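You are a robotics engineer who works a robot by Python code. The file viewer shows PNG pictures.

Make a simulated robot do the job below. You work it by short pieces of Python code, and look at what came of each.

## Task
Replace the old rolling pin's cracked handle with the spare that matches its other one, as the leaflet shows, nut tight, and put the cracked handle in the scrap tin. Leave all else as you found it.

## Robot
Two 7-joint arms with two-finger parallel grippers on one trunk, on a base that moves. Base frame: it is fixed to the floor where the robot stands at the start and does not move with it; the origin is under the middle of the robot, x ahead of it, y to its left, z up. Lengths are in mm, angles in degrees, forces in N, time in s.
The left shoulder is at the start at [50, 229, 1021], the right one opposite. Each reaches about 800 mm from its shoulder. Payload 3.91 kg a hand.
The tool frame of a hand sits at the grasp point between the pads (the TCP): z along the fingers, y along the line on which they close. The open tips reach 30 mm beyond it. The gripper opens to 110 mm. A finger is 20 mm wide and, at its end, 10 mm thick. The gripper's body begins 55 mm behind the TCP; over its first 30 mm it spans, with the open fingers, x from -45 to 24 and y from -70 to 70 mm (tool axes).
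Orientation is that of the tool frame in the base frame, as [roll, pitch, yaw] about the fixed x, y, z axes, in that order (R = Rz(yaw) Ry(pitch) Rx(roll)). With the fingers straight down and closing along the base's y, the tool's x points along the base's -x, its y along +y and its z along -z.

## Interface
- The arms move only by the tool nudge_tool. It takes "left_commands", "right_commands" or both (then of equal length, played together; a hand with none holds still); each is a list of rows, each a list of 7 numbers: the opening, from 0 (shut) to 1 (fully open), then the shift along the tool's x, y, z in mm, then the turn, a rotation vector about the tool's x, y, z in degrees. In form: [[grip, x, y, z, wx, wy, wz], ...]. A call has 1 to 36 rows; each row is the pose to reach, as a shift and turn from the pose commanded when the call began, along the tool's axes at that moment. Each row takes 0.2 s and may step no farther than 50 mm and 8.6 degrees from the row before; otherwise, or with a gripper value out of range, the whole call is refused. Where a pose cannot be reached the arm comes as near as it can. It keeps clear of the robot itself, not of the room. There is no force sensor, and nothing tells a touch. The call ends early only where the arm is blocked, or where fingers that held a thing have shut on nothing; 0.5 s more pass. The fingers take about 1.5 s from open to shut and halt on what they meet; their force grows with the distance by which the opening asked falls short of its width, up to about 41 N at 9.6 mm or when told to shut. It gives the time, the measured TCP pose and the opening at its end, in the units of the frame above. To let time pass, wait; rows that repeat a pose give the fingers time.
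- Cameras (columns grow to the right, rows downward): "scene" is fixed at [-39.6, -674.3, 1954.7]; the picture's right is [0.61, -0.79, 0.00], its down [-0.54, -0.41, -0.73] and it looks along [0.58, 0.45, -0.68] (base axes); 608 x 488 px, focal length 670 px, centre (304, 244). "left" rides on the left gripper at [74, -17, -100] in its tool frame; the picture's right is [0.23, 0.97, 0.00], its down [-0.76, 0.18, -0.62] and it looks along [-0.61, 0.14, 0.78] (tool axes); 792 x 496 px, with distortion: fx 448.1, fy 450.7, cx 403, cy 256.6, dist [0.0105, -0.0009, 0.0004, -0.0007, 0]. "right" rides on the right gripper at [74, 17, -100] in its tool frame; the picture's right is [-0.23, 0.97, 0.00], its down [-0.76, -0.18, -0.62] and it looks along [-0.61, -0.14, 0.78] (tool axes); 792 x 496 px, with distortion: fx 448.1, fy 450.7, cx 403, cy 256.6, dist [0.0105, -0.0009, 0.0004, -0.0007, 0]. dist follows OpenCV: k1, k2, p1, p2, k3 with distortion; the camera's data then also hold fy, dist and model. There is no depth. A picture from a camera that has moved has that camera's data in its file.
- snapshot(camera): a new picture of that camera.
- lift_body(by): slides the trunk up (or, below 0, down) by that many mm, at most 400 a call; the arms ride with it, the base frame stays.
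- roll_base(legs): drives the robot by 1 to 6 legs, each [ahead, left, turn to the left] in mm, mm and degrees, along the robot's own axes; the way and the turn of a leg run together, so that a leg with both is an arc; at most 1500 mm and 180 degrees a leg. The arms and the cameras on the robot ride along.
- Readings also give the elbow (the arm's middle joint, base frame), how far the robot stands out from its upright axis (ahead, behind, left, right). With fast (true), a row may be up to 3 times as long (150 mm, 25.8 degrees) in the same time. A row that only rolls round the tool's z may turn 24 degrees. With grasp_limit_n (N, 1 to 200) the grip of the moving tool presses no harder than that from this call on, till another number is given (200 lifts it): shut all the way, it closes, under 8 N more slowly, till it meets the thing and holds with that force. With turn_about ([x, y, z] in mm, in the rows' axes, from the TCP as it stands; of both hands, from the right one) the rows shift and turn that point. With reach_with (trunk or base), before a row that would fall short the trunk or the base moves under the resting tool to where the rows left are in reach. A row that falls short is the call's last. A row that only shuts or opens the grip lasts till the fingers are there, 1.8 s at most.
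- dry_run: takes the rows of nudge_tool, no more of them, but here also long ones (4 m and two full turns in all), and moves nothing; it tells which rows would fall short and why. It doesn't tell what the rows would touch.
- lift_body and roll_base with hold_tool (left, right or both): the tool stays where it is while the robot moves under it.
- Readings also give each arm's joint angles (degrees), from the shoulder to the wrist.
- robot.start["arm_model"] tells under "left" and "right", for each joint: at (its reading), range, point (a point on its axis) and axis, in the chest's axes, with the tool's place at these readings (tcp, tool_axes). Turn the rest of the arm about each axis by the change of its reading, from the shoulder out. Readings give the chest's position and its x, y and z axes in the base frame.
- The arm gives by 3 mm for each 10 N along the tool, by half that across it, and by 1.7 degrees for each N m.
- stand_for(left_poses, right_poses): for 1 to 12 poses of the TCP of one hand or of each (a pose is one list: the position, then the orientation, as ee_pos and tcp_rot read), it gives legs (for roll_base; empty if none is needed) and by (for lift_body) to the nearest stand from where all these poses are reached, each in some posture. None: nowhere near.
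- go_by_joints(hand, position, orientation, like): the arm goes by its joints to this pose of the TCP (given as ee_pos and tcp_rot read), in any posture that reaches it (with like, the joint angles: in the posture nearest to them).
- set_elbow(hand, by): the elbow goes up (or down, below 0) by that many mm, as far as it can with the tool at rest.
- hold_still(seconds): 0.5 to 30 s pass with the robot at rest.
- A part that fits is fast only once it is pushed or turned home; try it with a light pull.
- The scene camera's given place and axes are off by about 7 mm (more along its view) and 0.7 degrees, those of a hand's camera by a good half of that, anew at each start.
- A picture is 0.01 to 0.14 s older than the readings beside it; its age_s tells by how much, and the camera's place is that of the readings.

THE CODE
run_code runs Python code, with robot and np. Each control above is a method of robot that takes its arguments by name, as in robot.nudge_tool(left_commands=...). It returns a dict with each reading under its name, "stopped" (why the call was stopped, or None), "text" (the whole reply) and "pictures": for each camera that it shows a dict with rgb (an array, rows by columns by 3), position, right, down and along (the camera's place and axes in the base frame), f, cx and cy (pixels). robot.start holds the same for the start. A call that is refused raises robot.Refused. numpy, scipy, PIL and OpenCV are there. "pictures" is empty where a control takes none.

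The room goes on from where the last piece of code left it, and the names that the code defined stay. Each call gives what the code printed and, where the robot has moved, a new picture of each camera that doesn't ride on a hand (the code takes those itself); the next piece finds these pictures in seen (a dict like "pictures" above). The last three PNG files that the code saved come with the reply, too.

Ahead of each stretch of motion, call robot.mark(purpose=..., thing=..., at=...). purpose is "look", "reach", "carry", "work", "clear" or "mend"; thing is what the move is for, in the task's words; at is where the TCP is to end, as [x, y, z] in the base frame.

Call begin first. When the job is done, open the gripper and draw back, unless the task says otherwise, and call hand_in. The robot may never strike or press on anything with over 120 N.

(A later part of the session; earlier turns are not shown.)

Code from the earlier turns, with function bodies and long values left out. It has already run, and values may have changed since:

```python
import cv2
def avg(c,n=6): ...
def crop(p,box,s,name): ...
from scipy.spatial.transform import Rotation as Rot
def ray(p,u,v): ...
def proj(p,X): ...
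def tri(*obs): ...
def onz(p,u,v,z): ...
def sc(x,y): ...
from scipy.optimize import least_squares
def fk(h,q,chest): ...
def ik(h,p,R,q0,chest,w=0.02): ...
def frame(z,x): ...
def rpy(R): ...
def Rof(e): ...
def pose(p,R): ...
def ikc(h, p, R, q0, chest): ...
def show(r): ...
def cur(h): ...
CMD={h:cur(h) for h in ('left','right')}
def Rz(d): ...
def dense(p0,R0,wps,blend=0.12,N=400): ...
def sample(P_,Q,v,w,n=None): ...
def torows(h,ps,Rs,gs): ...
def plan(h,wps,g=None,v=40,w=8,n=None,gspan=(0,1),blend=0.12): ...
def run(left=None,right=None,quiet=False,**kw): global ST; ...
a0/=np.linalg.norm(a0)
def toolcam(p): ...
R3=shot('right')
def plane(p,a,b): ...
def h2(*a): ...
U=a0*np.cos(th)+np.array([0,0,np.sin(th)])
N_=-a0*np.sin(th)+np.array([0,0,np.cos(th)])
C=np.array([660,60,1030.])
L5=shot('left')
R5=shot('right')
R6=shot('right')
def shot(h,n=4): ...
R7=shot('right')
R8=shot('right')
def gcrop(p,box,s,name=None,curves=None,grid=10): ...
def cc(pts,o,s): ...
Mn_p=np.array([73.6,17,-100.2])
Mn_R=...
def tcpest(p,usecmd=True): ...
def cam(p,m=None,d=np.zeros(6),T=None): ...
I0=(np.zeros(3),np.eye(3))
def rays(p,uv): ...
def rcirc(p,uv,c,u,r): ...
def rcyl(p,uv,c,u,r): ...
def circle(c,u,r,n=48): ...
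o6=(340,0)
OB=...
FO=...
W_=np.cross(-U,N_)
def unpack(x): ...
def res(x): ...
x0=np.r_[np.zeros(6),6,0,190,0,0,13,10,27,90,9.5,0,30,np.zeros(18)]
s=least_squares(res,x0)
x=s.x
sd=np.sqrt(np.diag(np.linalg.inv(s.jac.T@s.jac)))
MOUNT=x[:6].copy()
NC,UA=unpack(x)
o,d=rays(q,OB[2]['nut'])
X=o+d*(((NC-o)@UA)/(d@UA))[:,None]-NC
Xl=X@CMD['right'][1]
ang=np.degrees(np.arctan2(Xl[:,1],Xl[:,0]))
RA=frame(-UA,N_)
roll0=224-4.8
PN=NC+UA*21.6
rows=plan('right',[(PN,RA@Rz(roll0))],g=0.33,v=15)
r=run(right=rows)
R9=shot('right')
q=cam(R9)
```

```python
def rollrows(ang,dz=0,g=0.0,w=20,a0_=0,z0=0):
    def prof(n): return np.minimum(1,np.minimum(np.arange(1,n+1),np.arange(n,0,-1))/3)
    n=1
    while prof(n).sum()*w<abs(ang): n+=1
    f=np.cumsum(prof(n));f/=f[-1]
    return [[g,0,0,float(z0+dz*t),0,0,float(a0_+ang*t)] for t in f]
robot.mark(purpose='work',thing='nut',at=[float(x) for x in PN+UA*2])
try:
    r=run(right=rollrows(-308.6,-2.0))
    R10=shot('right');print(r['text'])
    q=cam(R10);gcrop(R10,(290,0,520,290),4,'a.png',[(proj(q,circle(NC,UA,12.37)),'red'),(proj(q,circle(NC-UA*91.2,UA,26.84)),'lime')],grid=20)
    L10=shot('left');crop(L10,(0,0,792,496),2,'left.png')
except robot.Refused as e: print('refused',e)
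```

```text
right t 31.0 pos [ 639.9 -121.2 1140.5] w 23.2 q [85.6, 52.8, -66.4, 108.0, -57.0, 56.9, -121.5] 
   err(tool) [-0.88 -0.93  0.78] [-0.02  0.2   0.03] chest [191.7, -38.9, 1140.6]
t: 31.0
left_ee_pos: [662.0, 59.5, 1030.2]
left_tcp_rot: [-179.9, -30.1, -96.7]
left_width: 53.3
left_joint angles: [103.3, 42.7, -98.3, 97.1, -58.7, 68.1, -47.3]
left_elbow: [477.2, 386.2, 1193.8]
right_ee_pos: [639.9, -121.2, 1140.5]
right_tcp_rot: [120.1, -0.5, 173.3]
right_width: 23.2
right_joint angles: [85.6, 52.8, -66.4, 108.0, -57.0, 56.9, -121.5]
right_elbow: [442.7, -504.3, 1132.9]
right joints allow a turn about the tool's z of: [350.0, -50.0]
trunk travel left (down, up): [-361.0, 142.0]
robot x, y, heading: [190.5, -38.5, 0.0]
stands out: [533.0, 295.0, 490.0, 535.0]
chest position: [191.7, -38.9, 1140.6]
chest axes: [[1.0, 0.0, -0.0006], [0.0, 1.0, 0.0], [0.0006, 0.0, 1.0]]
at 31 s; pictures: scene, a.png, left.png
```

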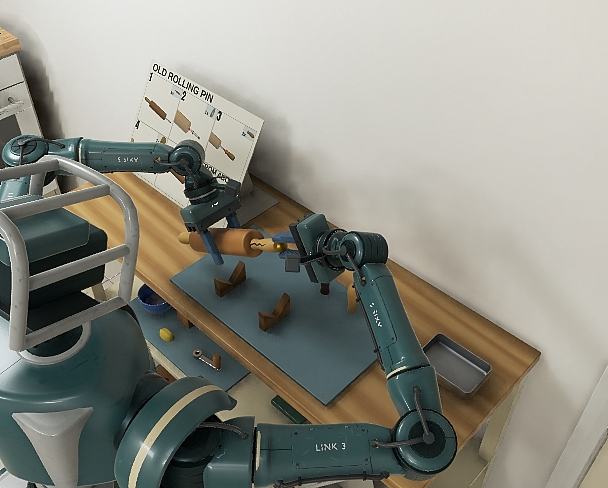

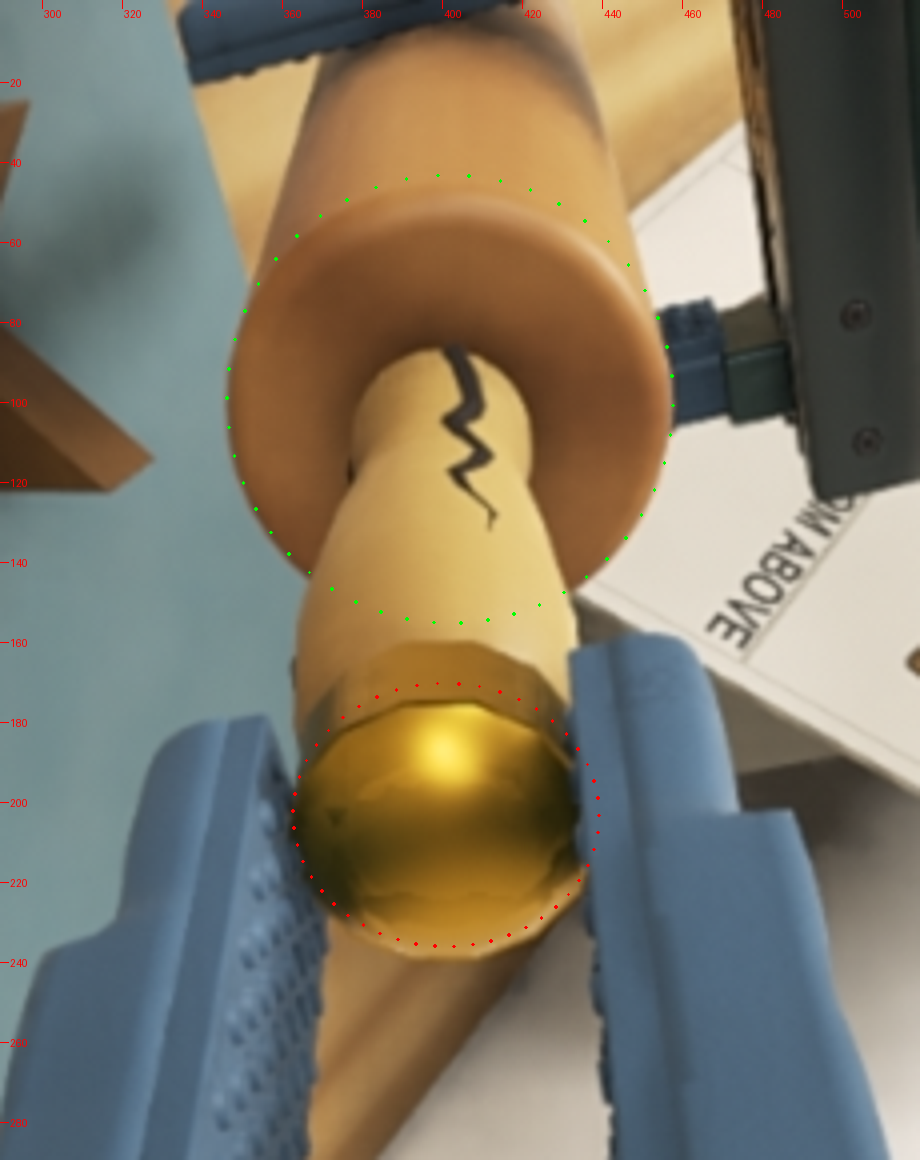

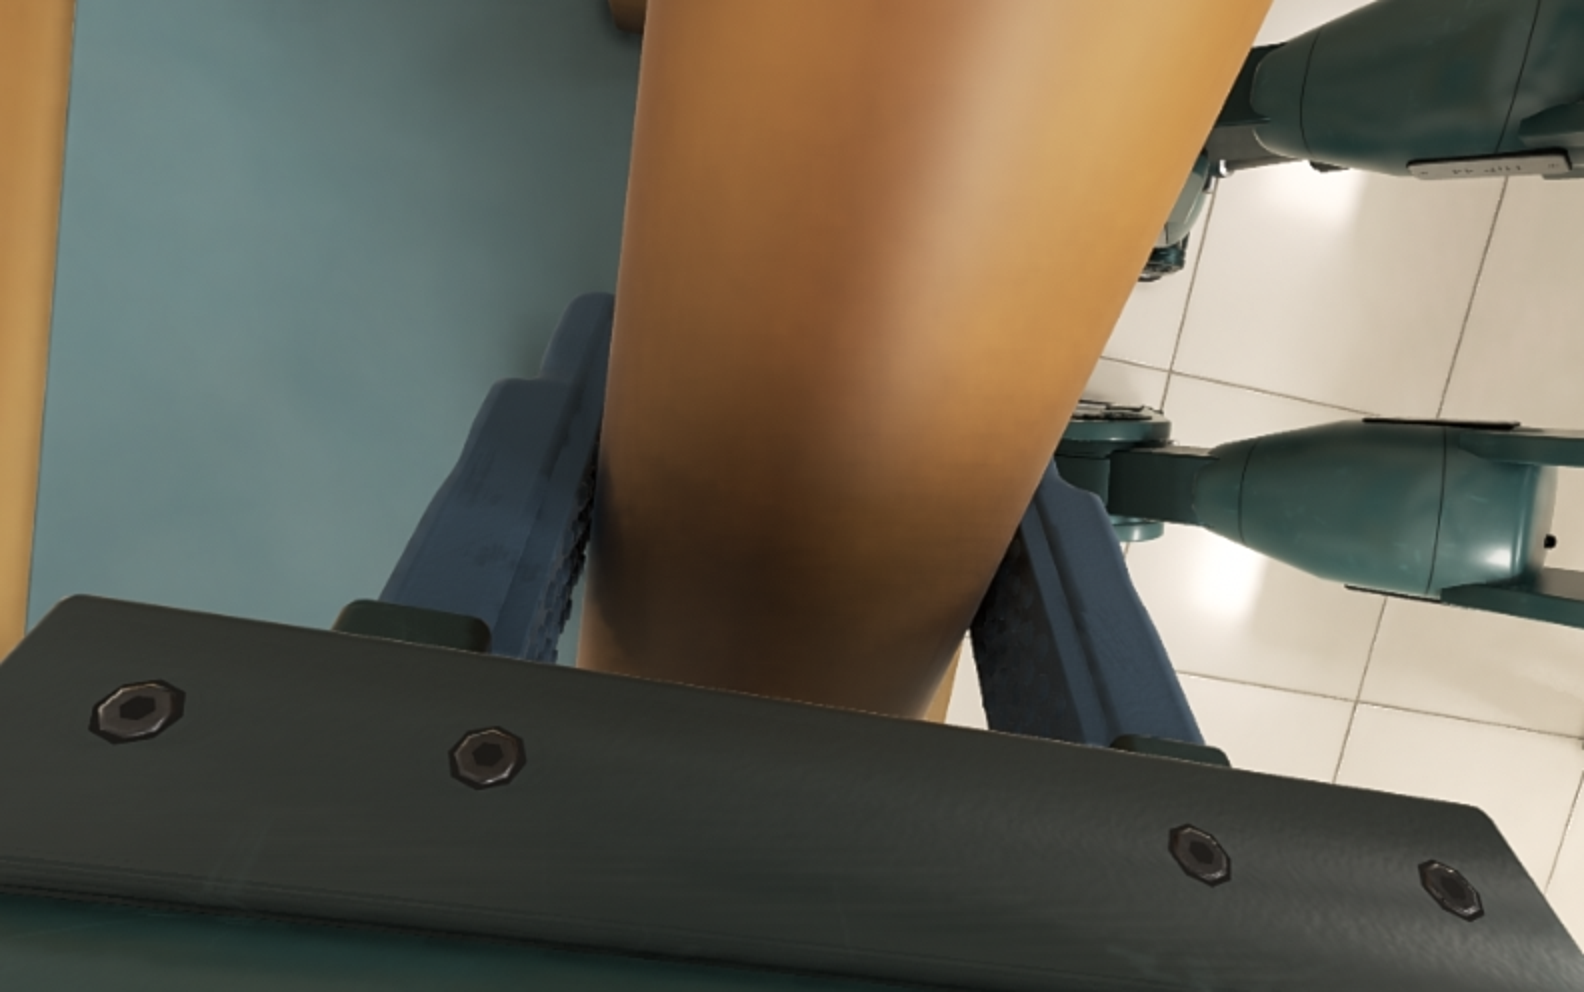

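```python
def shift(p,q,box):
    a=cv2.cvtColor(p['rgb'],cv2.COLOR_RGB2GRAY)[box[1]:box[3],box[0]:box[2]].astype(np.float32)
    b=cv2.cvtColor(q['rgb'],cv2.COLOR_RGB2GRAY).astype(np.float32)
    m=cv2.matchTemplate(b,a,cv2.TM_CCOEFF_NORMED)
    y0,x0=max(box[1]-25,0),max(box[0]-25,0);sub=m[y0:box[1]+26,x0:box[0]+26];j,i=np.unravel_index(sub.argmax(),sub.shape)
    Wp=np.array([[1,0,i+x0],[0,1,j+y0]],np.float32)
    try: c,Wp=cv2.findTransformECC(a,b,Wp,cv2.MOTION_TRANSLATION,(3,60,1e-5),None,1)
    except Exception: c=-1
    return np.round([Wp[0,2]-box[0],Wp[1,2]-box[1],c],2)
print('left bg',shift(L5,L10,(560,200,700,300)),shift(L5,L10,(295,2,319,25)),'barrel',shift(L5,L10,(340,20,520,200)))
r=run(right=[[0,0,0,-1.5,0,0,0],[0,0,0,-3,0,0,0]])
R11=shot('right');L11=shot('left')
print('crack',shift(R10,R11,(385,80,420,135)),'lhand',shift(R10,R11,(470,60,520,125)),'nut',shift(R10,R11,(370,170,430,240)))
print('left bg',shift(L10,L11,(560,200,700,300)),shift(L10,L11,(295,2,319,25)))
q=cam(R10,T=I0);print('expected if free',proj(q,[[10,0,103]])-proj(q,[[10,0,100]]))
gcrop(R11,(290,0,520,290),4,'a.png',grid=20)
S11=shot('scene',8);gcrop(S11,(235,220,315,270),12,'b.png')
```

```text
left bg [-0.01 -0.31  1.  ] [-0.35  1.08  1.  ] barrel [-0.15 -0.2   1.  ]
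right t 31.6 pos [ 638.4 -121.3 1142.6] w 23.2 q [85.7, 53.0, -66.3, 108.0, -56.9, 57.1, -121.4] 
   err(tool) [0.61 0.74 2.49] [-0.02  0.11  0.08] chest [191.6, -38.9, 1140.6]
crack [-0.01 -0.02  1.  ] lhand [ 0.06 -0.27  1.  ] nut [-0.03  0.01  1.  ]
left bg [-0.22  0.55  1.  ] [-0.46  3.09  0.99]
expected if free [[ 0.09 -2.3 ]]
at 32 s; pictures: scene, a.png, b.png
```

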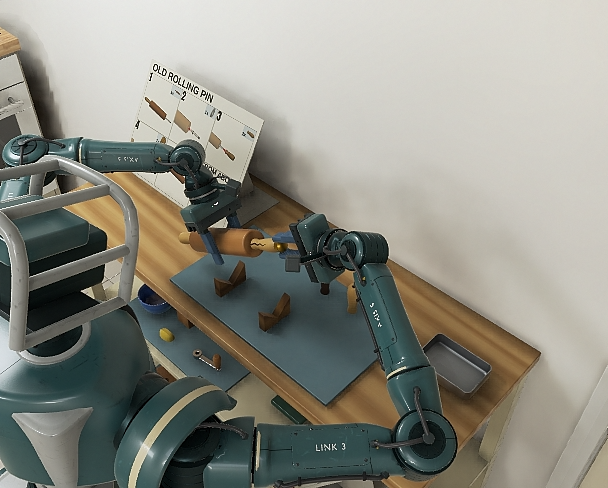

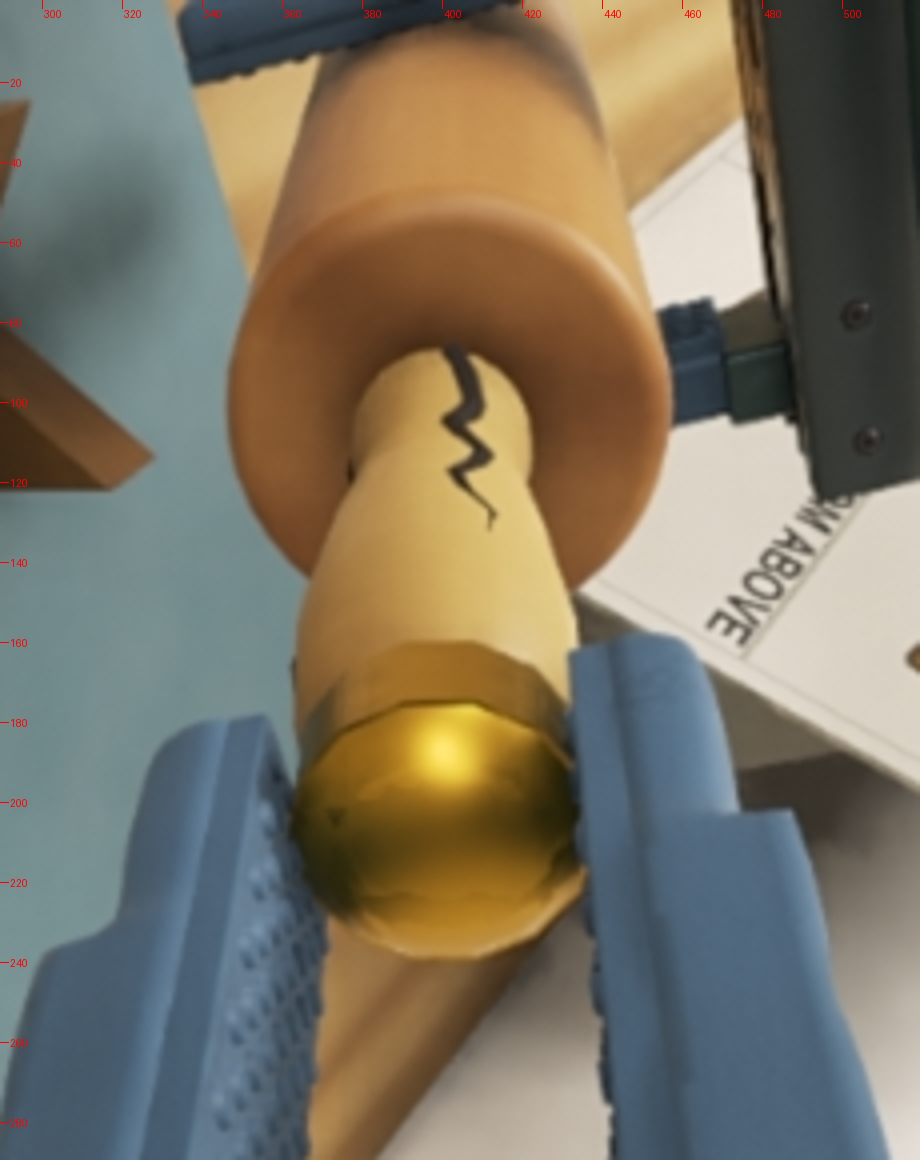

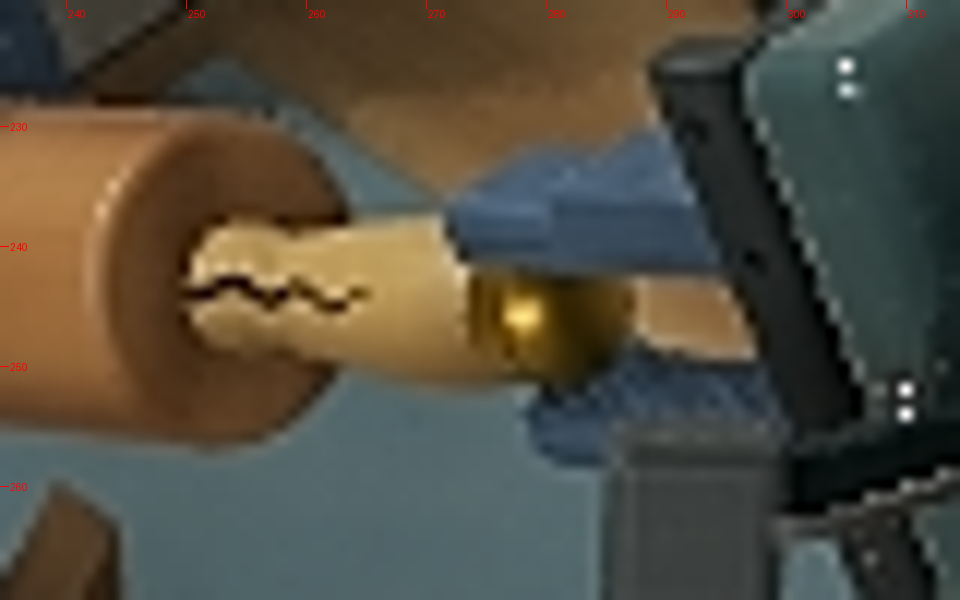

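```python
def gauge(p): return shift(L5,p,(295,2,319,25)),shift(L5,p,(560,200,700,300)),shift(L5,p,(340,20,520,200))
rows=[[0,0,0,4.0,0,0,0],[0.31,0,0,4.0,0,0,0]]+rollrows(308.6,0,g=0.31,w=23,z0=4.0)
r=run(right=rows)
R12=shot('right');L12=shot('left');print(gauge(L12))
print('vs first grip: crack',shift(R9,R12,(360,85,425,150)),'nut',shift(R9,R12,(375,215,425,245)))
q=cam(R12);gcrop(R12,(290,0,520,290),4,'a.png',[(proj(q,circle(NC+UA,UA,12.37)),'red'),(proj(q,circle(NC-UA*91.2,UA,26.84)),'lime')],grid=20)
```

```text
right t 35.9 pos [ 638.7 -119.2 1141.7] w 34.5 q [134.9, 48.0, -129.8, 108.1, -8.6, 38.5, 150.6] 
   err(tool) [-0.46  1.07  0.78] [-0.01  0.02  0.26] chest [192.5, -39.2, 1141.3]
(array([-0.25,  0.59,  1.  ]), array([-0.22, -0.5 ,  1.  ]), array([-0.15, -0.24,  1.  ]))
vs first grip: crack [-1.06 -0.11  1.  ] nut [0.33 0.65 0.97]
at 36 s; pictures: scene, a.png
```

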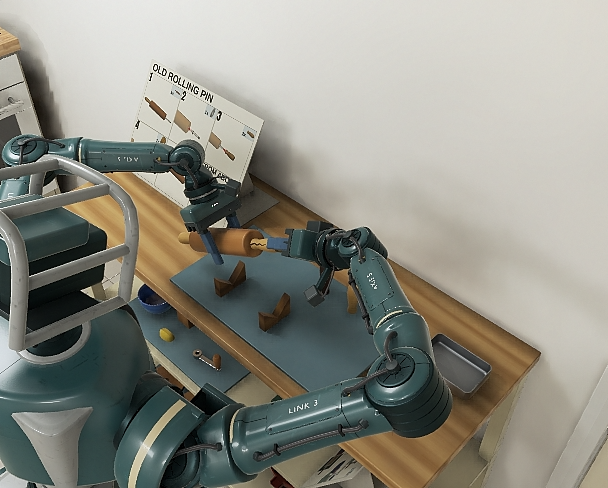

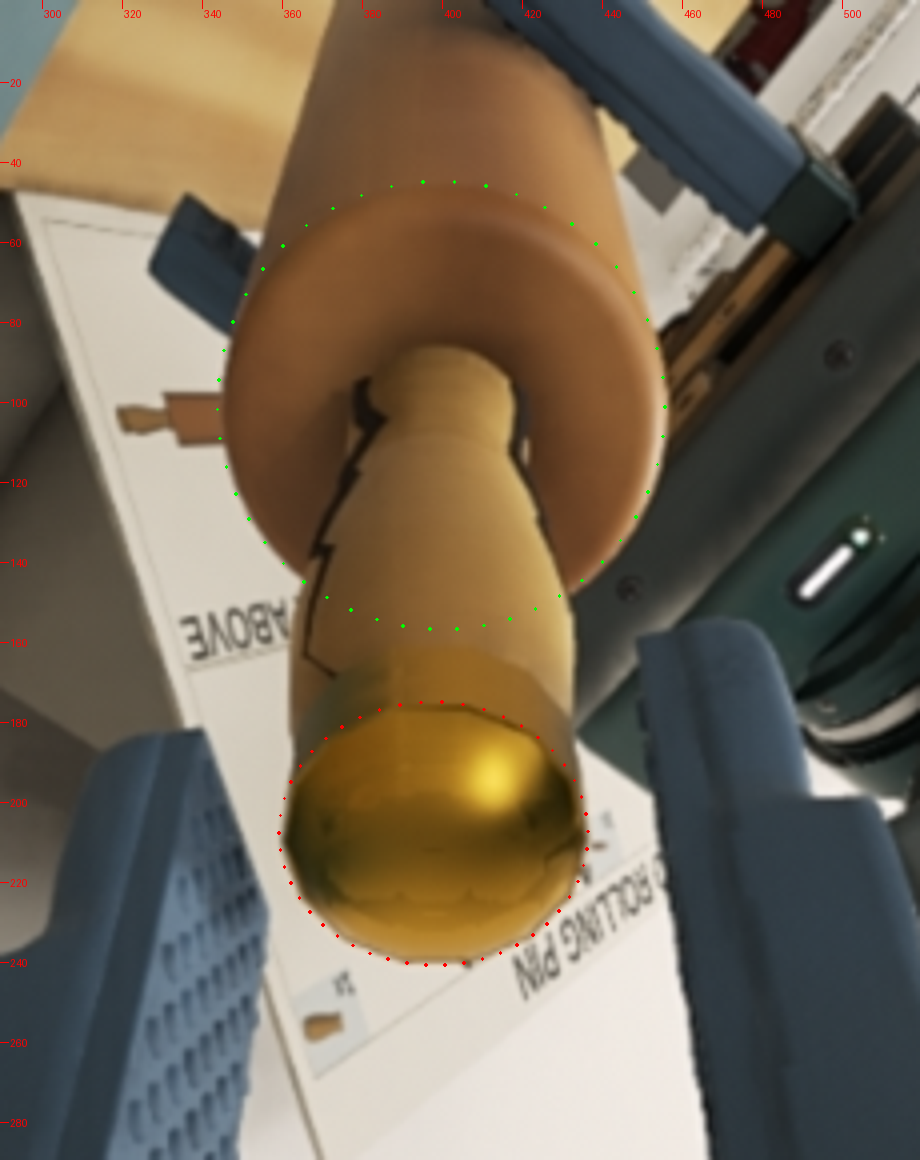

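```python
r=run(right=[[0,0,0,-0.4,0,0,0]]+rollrows(-334.3,-3.6,z0=-0.4))
R13=shot('right');L13=shot('left');print(gauge(L13));print('offset',UA@(CMD['right'][0]-PN))
print('nut',shift(R10,R13,(375,225,425,245)))
q=cam(R13);gcrop(R13,(290,0,520,290),4,'a.png',[(proj(q,circle(NC+3*UA,UA,12.37)),'red'),(proj(q,circle(NC-UA*91.2,UA,26.84)),'lime')],grid=20)
S13=shot('scene',8);gcrop(S13,(235,220,315,270),12,'b.png')
```

```text
right t 40.5 pos [ 639.3 -123.  1141.9] w 23.2 q [82.5, 52.4, -62.6, 108.1, -58.8, 58.4, -146.6] 
   err(tool) [-0.16 -0.8   1.47] [-0.32 -0.04 -0.26] chest [192.6, -39.2, 1141.8]
(array([-0.08,  2.18,  1.  ]), array([ 0.06, -0.16,  1.  ]), array([-0.06, -0.62,  1.  ]))
offset 4.999999999999996
nut [-0.57 -0.16  0.58]
at 40 s; pictures: scene, a.png, b.png
```

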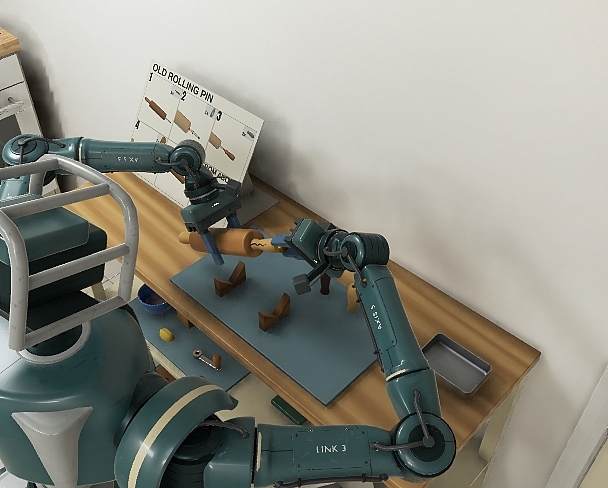

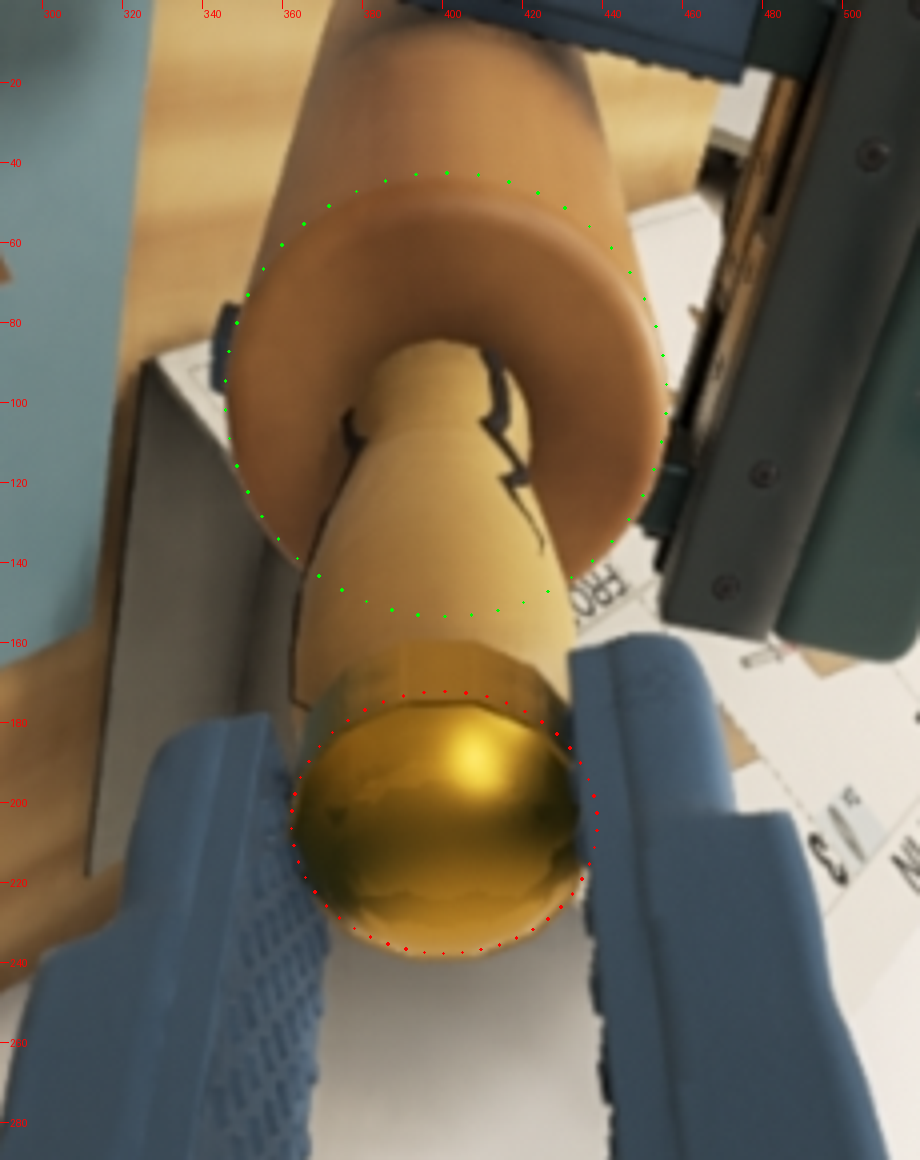

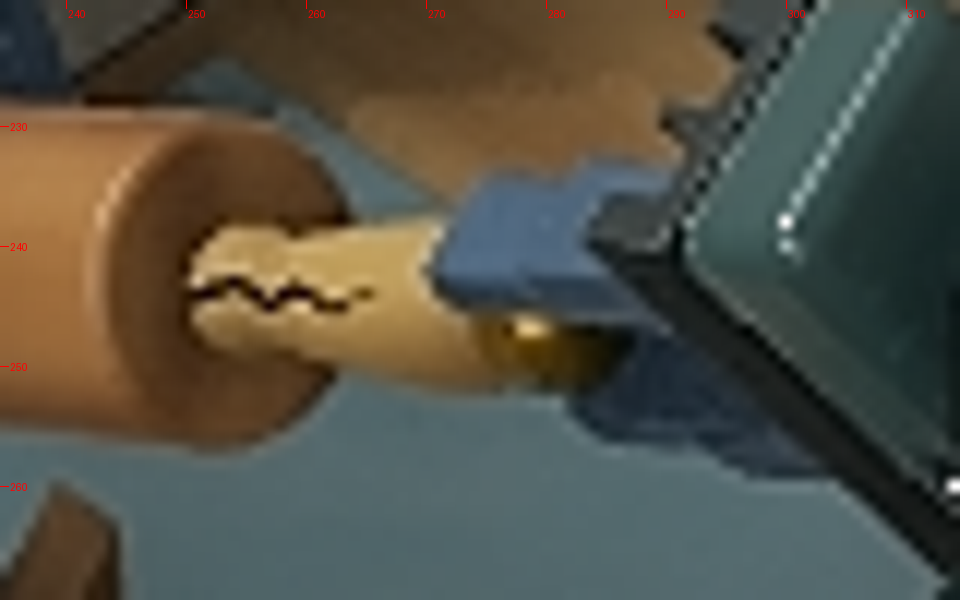

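```python
rows=[[0.31,0,0,1.8,0,0,0]]+rollrows(334.3,0,g=0.31,w=23,z0=1.8)
r=run(right=rows)
R14=shot('right');L14=shot('left');print(gauge(L14))
sn=shift(R12,R14,(365,170,435,245));print('crack',shift(R12,R14,(360,85,425,150)),'nut',sn)
gcrop(R14,(290,0,520,290),3,'b.png',grid=20)
if abs(sn[0])<3 and abs(sn[1])<3 and sn[2]>.9:
    r=run(right=[[0,0,0,0,0,0,0]]+rollrows(-334.3,-3.6))
    R15=shot('right');L15=shot('left');print(gauge(L15));print('offset',UA@(CMD['right'][0]-PN))
    print('crack',shift(R13,R15,(370,80,428,140)),'nut',shift(R13,R15,(370,170,430,240)))
    gcrop(R15,(290,0,520,290),3,'a.png',grid=20)
```

```text
right t 44.4 pos [ 639.4 -122.8 1141.9] w 34.3 q [134.6, 48.7, -129.2, 108.1, -9.7, 38.8, 151.5] 
   err(tool) [ 0.07 -0.78 -0.15] [ 0.06 -0.1   0.24] chest [192.6, -39.1, 1141.1]
(array([-0.17,  0.42,  1.  ]), array([-0.25, -0.53,  1.  ]), array([-0.15, -0.26,  1.  ]))
crack [ 2.35 -2.29  0.99] nut [ 2.16 -2.31  0.98]
right t 49.2 pos [ 639.6 -124.8 1143.5] w 23.2 q [82.9, 52.4, -62.4, 107.9, -58.6, 59.0, -146.2] 
   err(tool) [-0.83 -0.56  0.95] [-0.05 -0.03  0.09] chest [191.4, -38.1, 1140.1]
(array([-0.07,  3.34,  0.99]), array([-0.23,  0.51,  1.  ]), array([-0.11, -0.37,  1.  ]))
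offset 6.80000000000006
crack [-0.14 -2.06  1.  ] nut [-0.29 -1.89  1.  ]
at 49 s; pictures: scene, b.png, a.png
```

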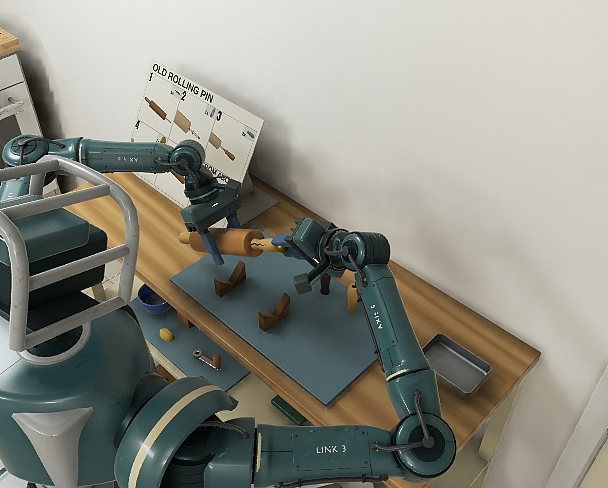

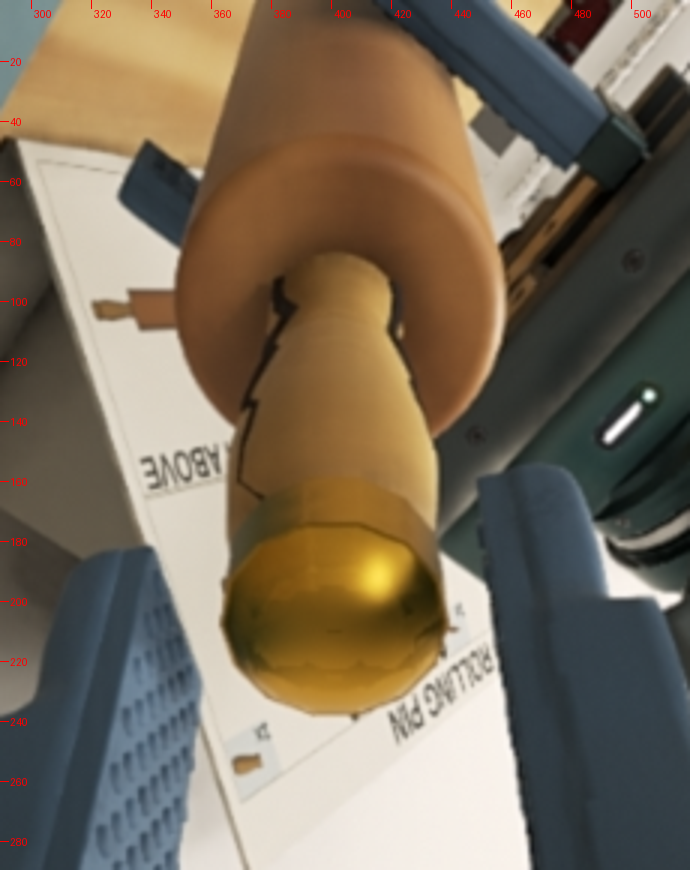

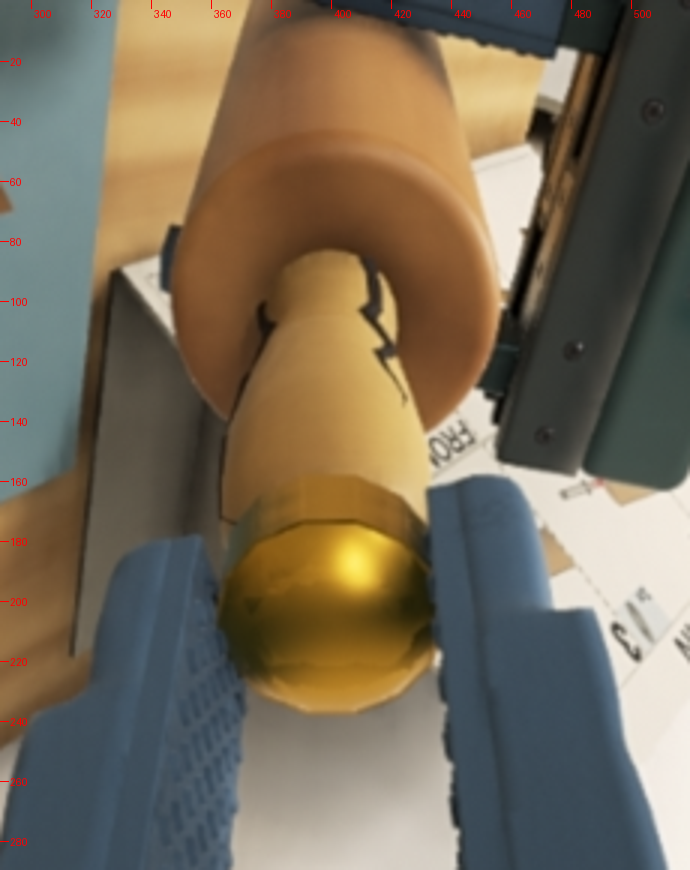

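```python
def pullof(p,ref):
    a=gauge(p);b=gauge(ref);n=a[0][1]-b[0][1];f=a[1][1]-b[1][1]
    pp=(n-1.5*f)/(1-.27);return round(pp,2),round(f-.18*pp,2)
print(pullof(L15,L14))
turned=977.2;prev=R15;HIST=[]
for k in range(2):
    off=UA@(CMD['right'][0]-PN);want=turned/360*1.25+0.2;dz=off-want
    r=run(right=[[0.31,0,0,dz-0.6,0,0,0]]+rollrows(334.3,0.6,g=0.31,w=23,z0=dz-0.6),quiet=True)
    Ra=shot('right');La=shot('left');sn=shift(R12,Ra,(365,170,435,245))
    print('open: crack',shift(R12,Ra,(360,85,425,150)),'nut',sn,gauge(La));gcrop(Ra,(290,0,520,290),3,'b.png',grid=20)
    if not(abs(sn[0])<3.5 and abs(sn[1])<3.5 and sn[2]>.9): break
    r=run(right=[[0,0,0,0,0,0,0]]+rollrows(-334.3,-3.6))
    Rb=shot('right');Lb=shot('left');turned+=334.3;HIST.append((Ra,La,Rb,Lb))
    pl=pullof(Lb,La);c=shift(prev,Rb,(370,80,428,140));n_=shift(prev,Rb,(370,170,430,240))
    print('turned',turned,'pull',pl,'crack',c,'nut',n_,'offset',UA@(CMD['right'][0]-PN));prev=Rb
    gcrop(Rb,(290,0,520,290),3,'a.png',grid=20)
    if pl[0]<1.3 or r['stopped']: break
```

```text
(np.float64(1.86), np.float64(0.7))
open: crack [ 0.76 -3.02  1.  ] nut [ 0.82 -1.61  1.  ] (array([-0.31,  0.45,  1.  ]), array([-0.19, -0.52,  1.  ]), array([-0.12, -0.22,  1.  ]))
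right t 58.1 pos [ 638.5 -124.4 1143.5] w 23.7 q [82.5, 52.4, -61.6, 108.0, -59.0, 59.4, -146.0] 
   err(tool) [0.14 0.05 1.58] [ 0.15 -0.19 -0.16] chest [191.6, -39.3, 1138.9]
turned 1311.5 pull (np.float64(1.03), np.float64(0.96)) crack [0.56 0.81 1.  ] nut [0.35 2.36 0.99] offset 7.19305555555562
at 58 s; pictures: scene, b.png, a.png
```

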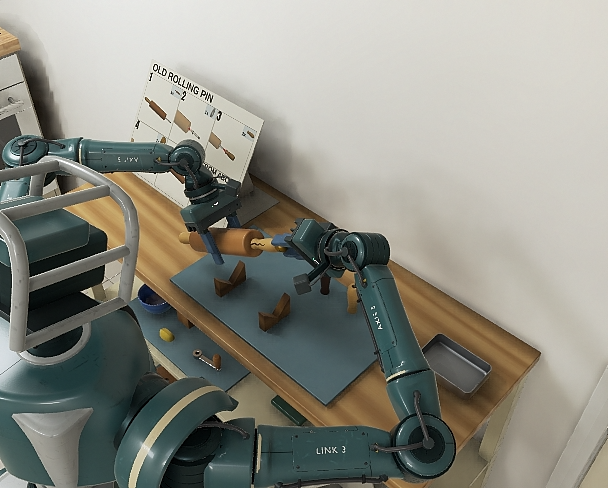

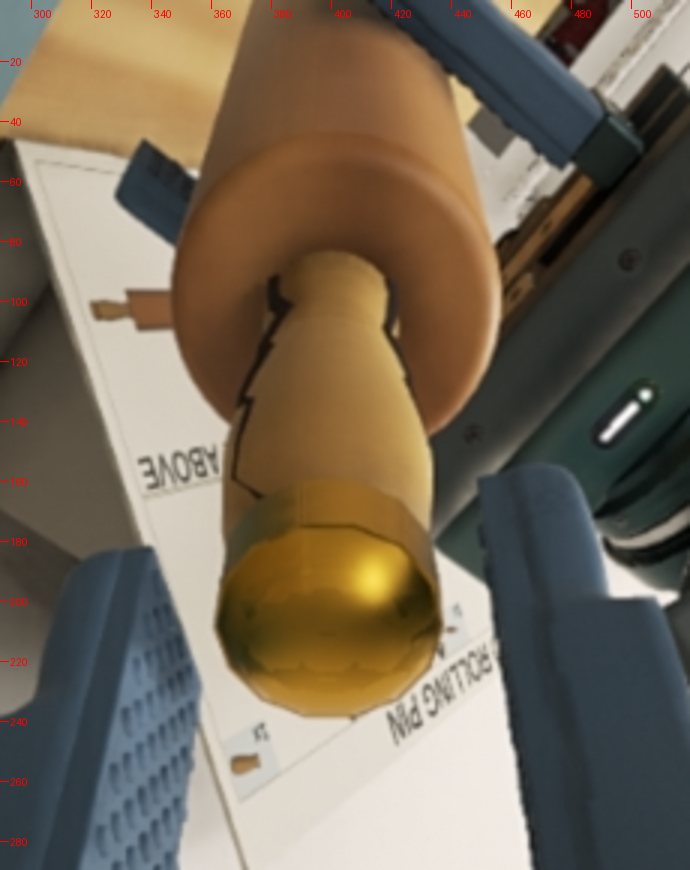

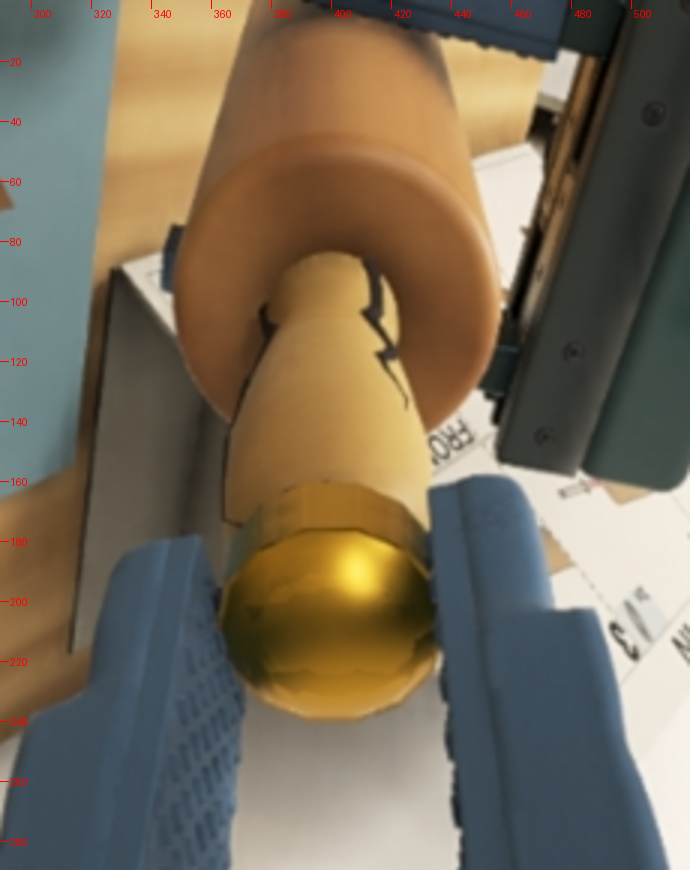

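```python
r=run(right=[[0,0,0,-1.5,0,0,0],[0,0,0,-3,0,0,0]])
Rc_=shot('right');Lc=shot('left')
print('crack',shift(Rb,Rc_,(370,80,428,140)),'nut',shift(Rb,Rc_,(370,170,430,240)),pullof(Lc,La),gauge(Lb),gauge(Lc))
gcrop(Rc_,(290,0,520,290),3,'a.png',grid=20)
```

```text
right t 58.8 pos [ 638.5 -126.1 1144.2] w 23.7 q [82.4, 52.7, -61.4, 108.2, -58.8, 59.4, -146.2] 
   err(tool) [ 0.06 -0.26  2.77] [-0.05 -0.19 -0.16] chest [191.6, -39.4, 1138.9]
crack [0.03 0.17 1.  ] nut [0.01 0.01 1.  ] (np.float64(4.36), np.float64(0.36)) (array([0.69, 2.93, 0.99]), array([0.08, 0.63, 1.  ]), array([-0.21, -0.35,  1.  ])) (array([-0.17,  5.36,  1.  ]), array([0.09, 0.63, 1.  ]), array([-0.13, -0.43,  1.  ]))
at 59 s; pictures: scene, a.png
```

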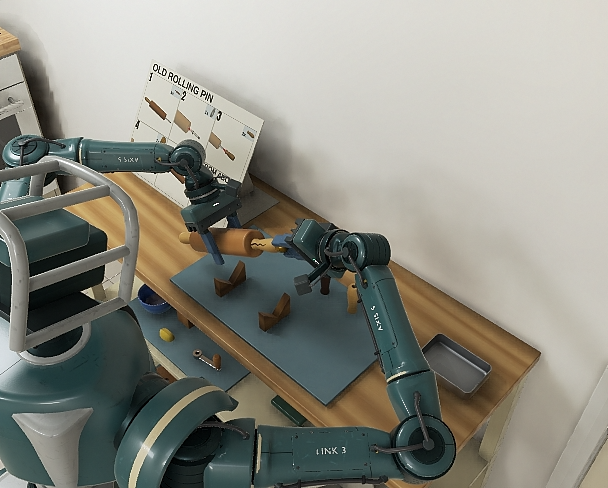

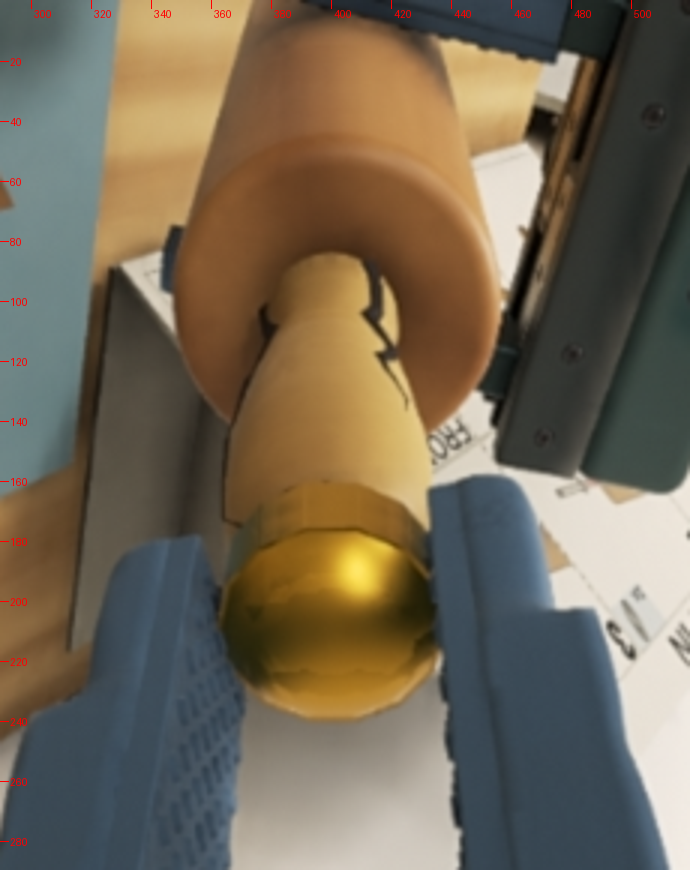

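```python
for k in range(3):
    off=UA@(CMD['right'][0]-PN);want=turned/360*1.2+0.1;dz=off-want
    r=run(right=[[0.31,0,0,dz-0.6,0,0,0]]+rollrows(334.3,0.6,g=0.31,w=23,z0=dz-0.6),quiet=True)
    Ra=shot('right');La=shot('left');sn=shift(R12,Ra,(365,170,435,245))
    print('open at',want,': crack',shift(R12,Ra,(360,85,425,150)),'nut',sn,gauge(La));gcrop(Ra,(290,0,520,290),3,'b.png',grid=20)
    if not(abs(sn[0])<3.5 and abs(sn[1])<3.5 and sn[2]>.9): break
    r=run(right=[[0,0,0,0,0,0,0]]+rollrows(-334.3,-3.6))
    Rb=shot('right');Lb=shot('left');turned+=334.3;HIST.append((Ra,La,Rb,Lb))
    pl=pullof(Lb,La);c=shift(prev,Rb,(370,80,428,140));n_=shift(prev,Rb,(370,170,430,240));gap=-(c[1]-.7*n_[1])/.93
    print('turned',turned,'pull',pl,'crack',c,'nut',n_,'gap',gap,'offset',UA@(CMD['right'][0]-PN));prev=Rb
    gcrop(Rb,(290,0,520,290),3,'a.png',grid=20)
    if gap>1.7 or pl[0]<0.8 or r['stopped']: break
Sx=shot('scene',8);gcrop(Sx,(235,220,315,270),12,'c.png')
```

```text
open at 4.471666666666667 : crack [ 1.04 -2.96  0.99] nut [ 0.86 -0.67  0.98] (array([ 0.  , -0.15,  1.  ]), array([-0.31, -0.58,  1.  ]), array([-0.14, -0.4 ,  1.  ]))
right t 67.6 pos [ 638.8 -127.4 1143.9] w 23.9 q [82.5, 52.8, -61.9, 108.0, -58.3, 59.4, -146.6] 
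   err(tool) [ 0.04 -1.25 -0.29] [-0.1   0.28 -0.11] chest [191.8, -38.4, 1141.3]
turned 1645.8 pull (np.float64(-3.1), np.float64(3.05)) crack [-0.52  1.87  0.99] nut [-0.25 -1.85  0.99] gap -3.4032258064516125 offset 8.071666666666726
at 68 s; pictures: scene, b.png, a.png, c.png
```

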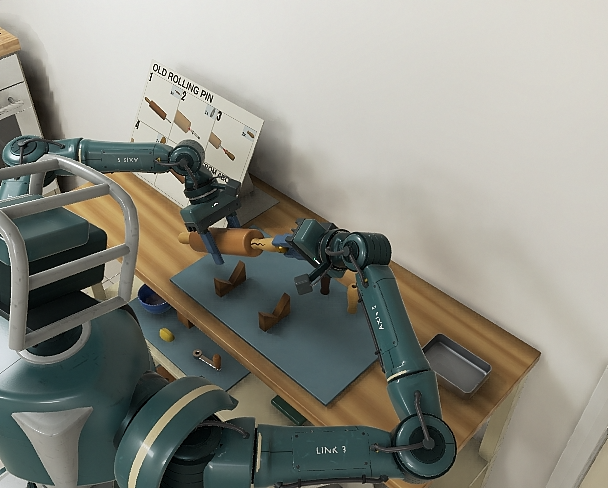

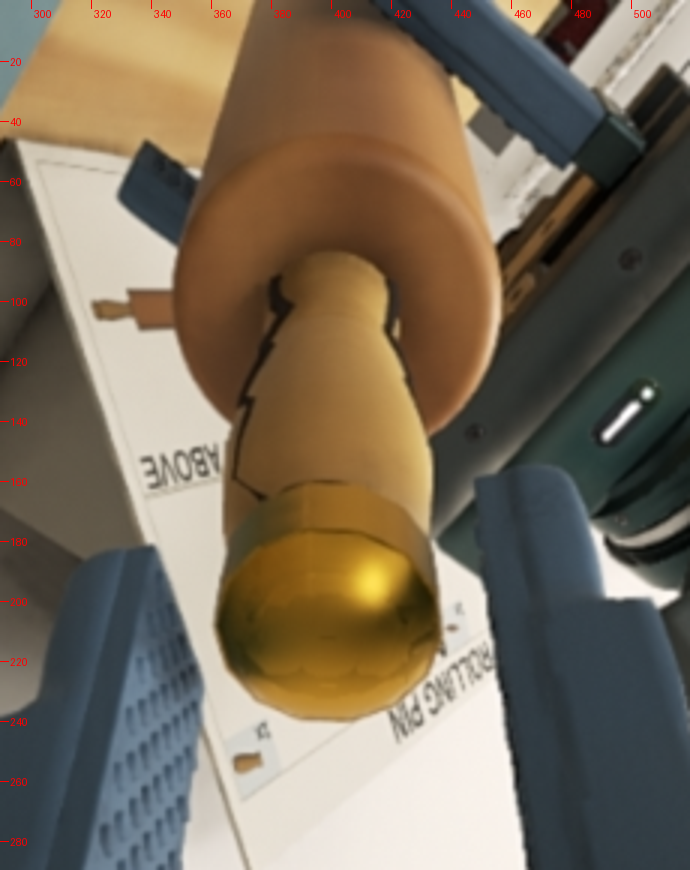

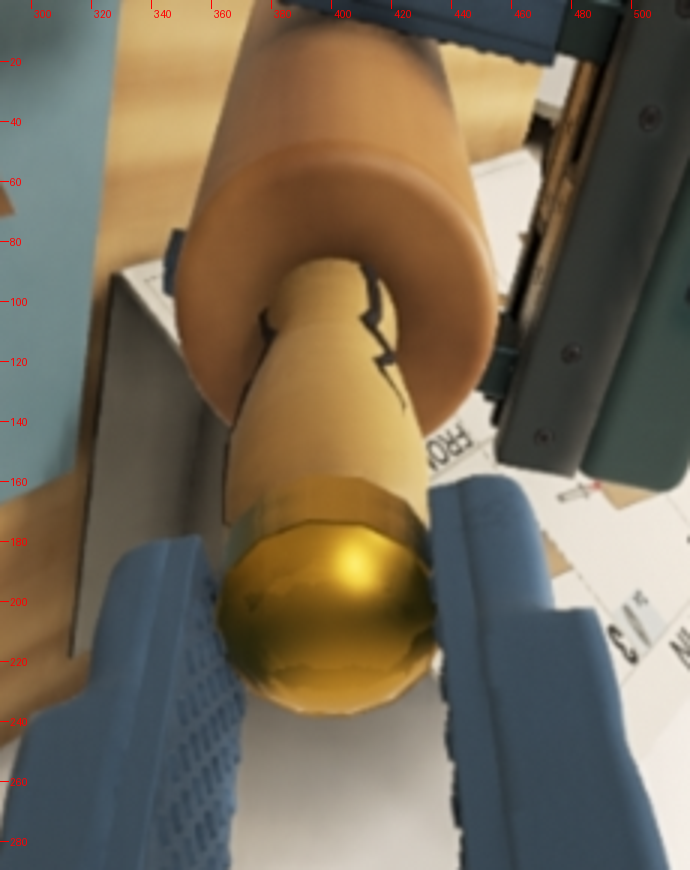

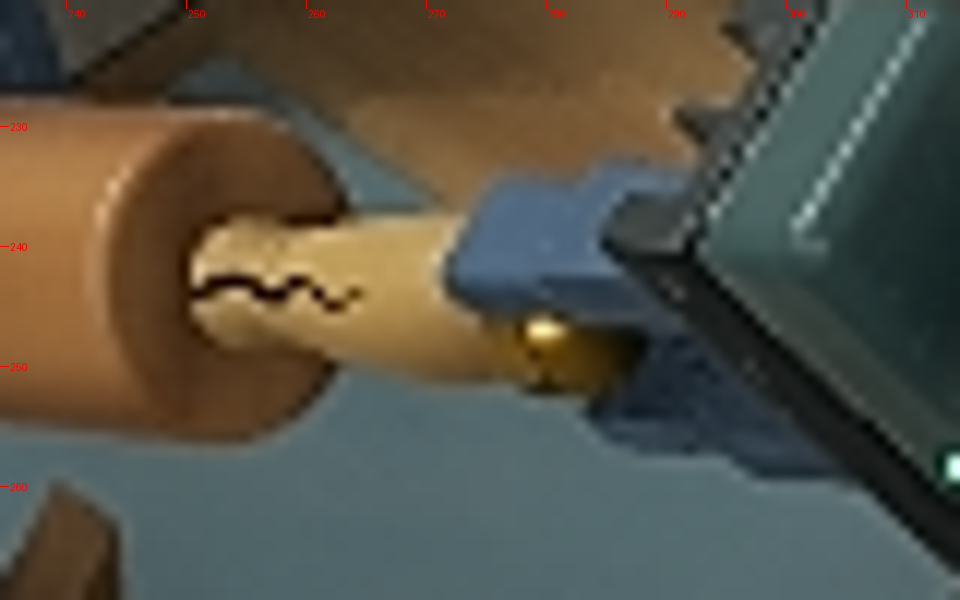

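```python
print('mat fl',tri((cam(R6),*h2(1159,22)),(cam(R8),*h2(531,222))))
RN=frame([0,0,-1],-a0)@Rz(-60);PNUT=np.array([668,-222,903.])
robot.mark(purpose='carry',thing='nut',at=[float(x) for x in PNUT])
r=run(right=[[0,0,0,-z,0,0,0] for z in (2,6,14,26,38,45)])
R20=shot('right');L20=shot('left');print(gauge(Lb),gauge(L20))
q=cam(R20);gcrop(R20,(290,0,520,290),4,'a.png',[(proj(q,circle(NC-4*UA,UA,4,16)),'red'),(proj(q,circle(NC-UA*91.2,UA,26.84)),'lime')],grid=20)
gcrop(R6,(405,60,525,260),6,'b.png',grid=20)
gcrop(R5,(640,0,740,100),8,'c.png',grid=20)
```

```text
mat fl (array([871.33, 176.3 , 872.29]), [0.9, 0.9])
right t 69.2 pos [ 633.2 -165.5 1166.8] w 23.9 q [83.1, 57.1, -58.2, 106.5, -53.5, 65.0, -149.0] 
   err(tool) [ 0.88 -0.31 -0.08] [-0.32  0.23  0.16] chest [191.7, -38.4, 1141.2]
(array([1.67, 1.32, 0.99]), array([-0.16,  1.91,  0.99]), array([-0.03, -0.83,  1.  ])) (array([1.75, 1.24, 0.99]), array([-0.23,  1.94,  0.99]), array([-0.02, -0.8 ,  1.  ]))
at 69 s; pictures: scene, a.png, b.png, c.png
```

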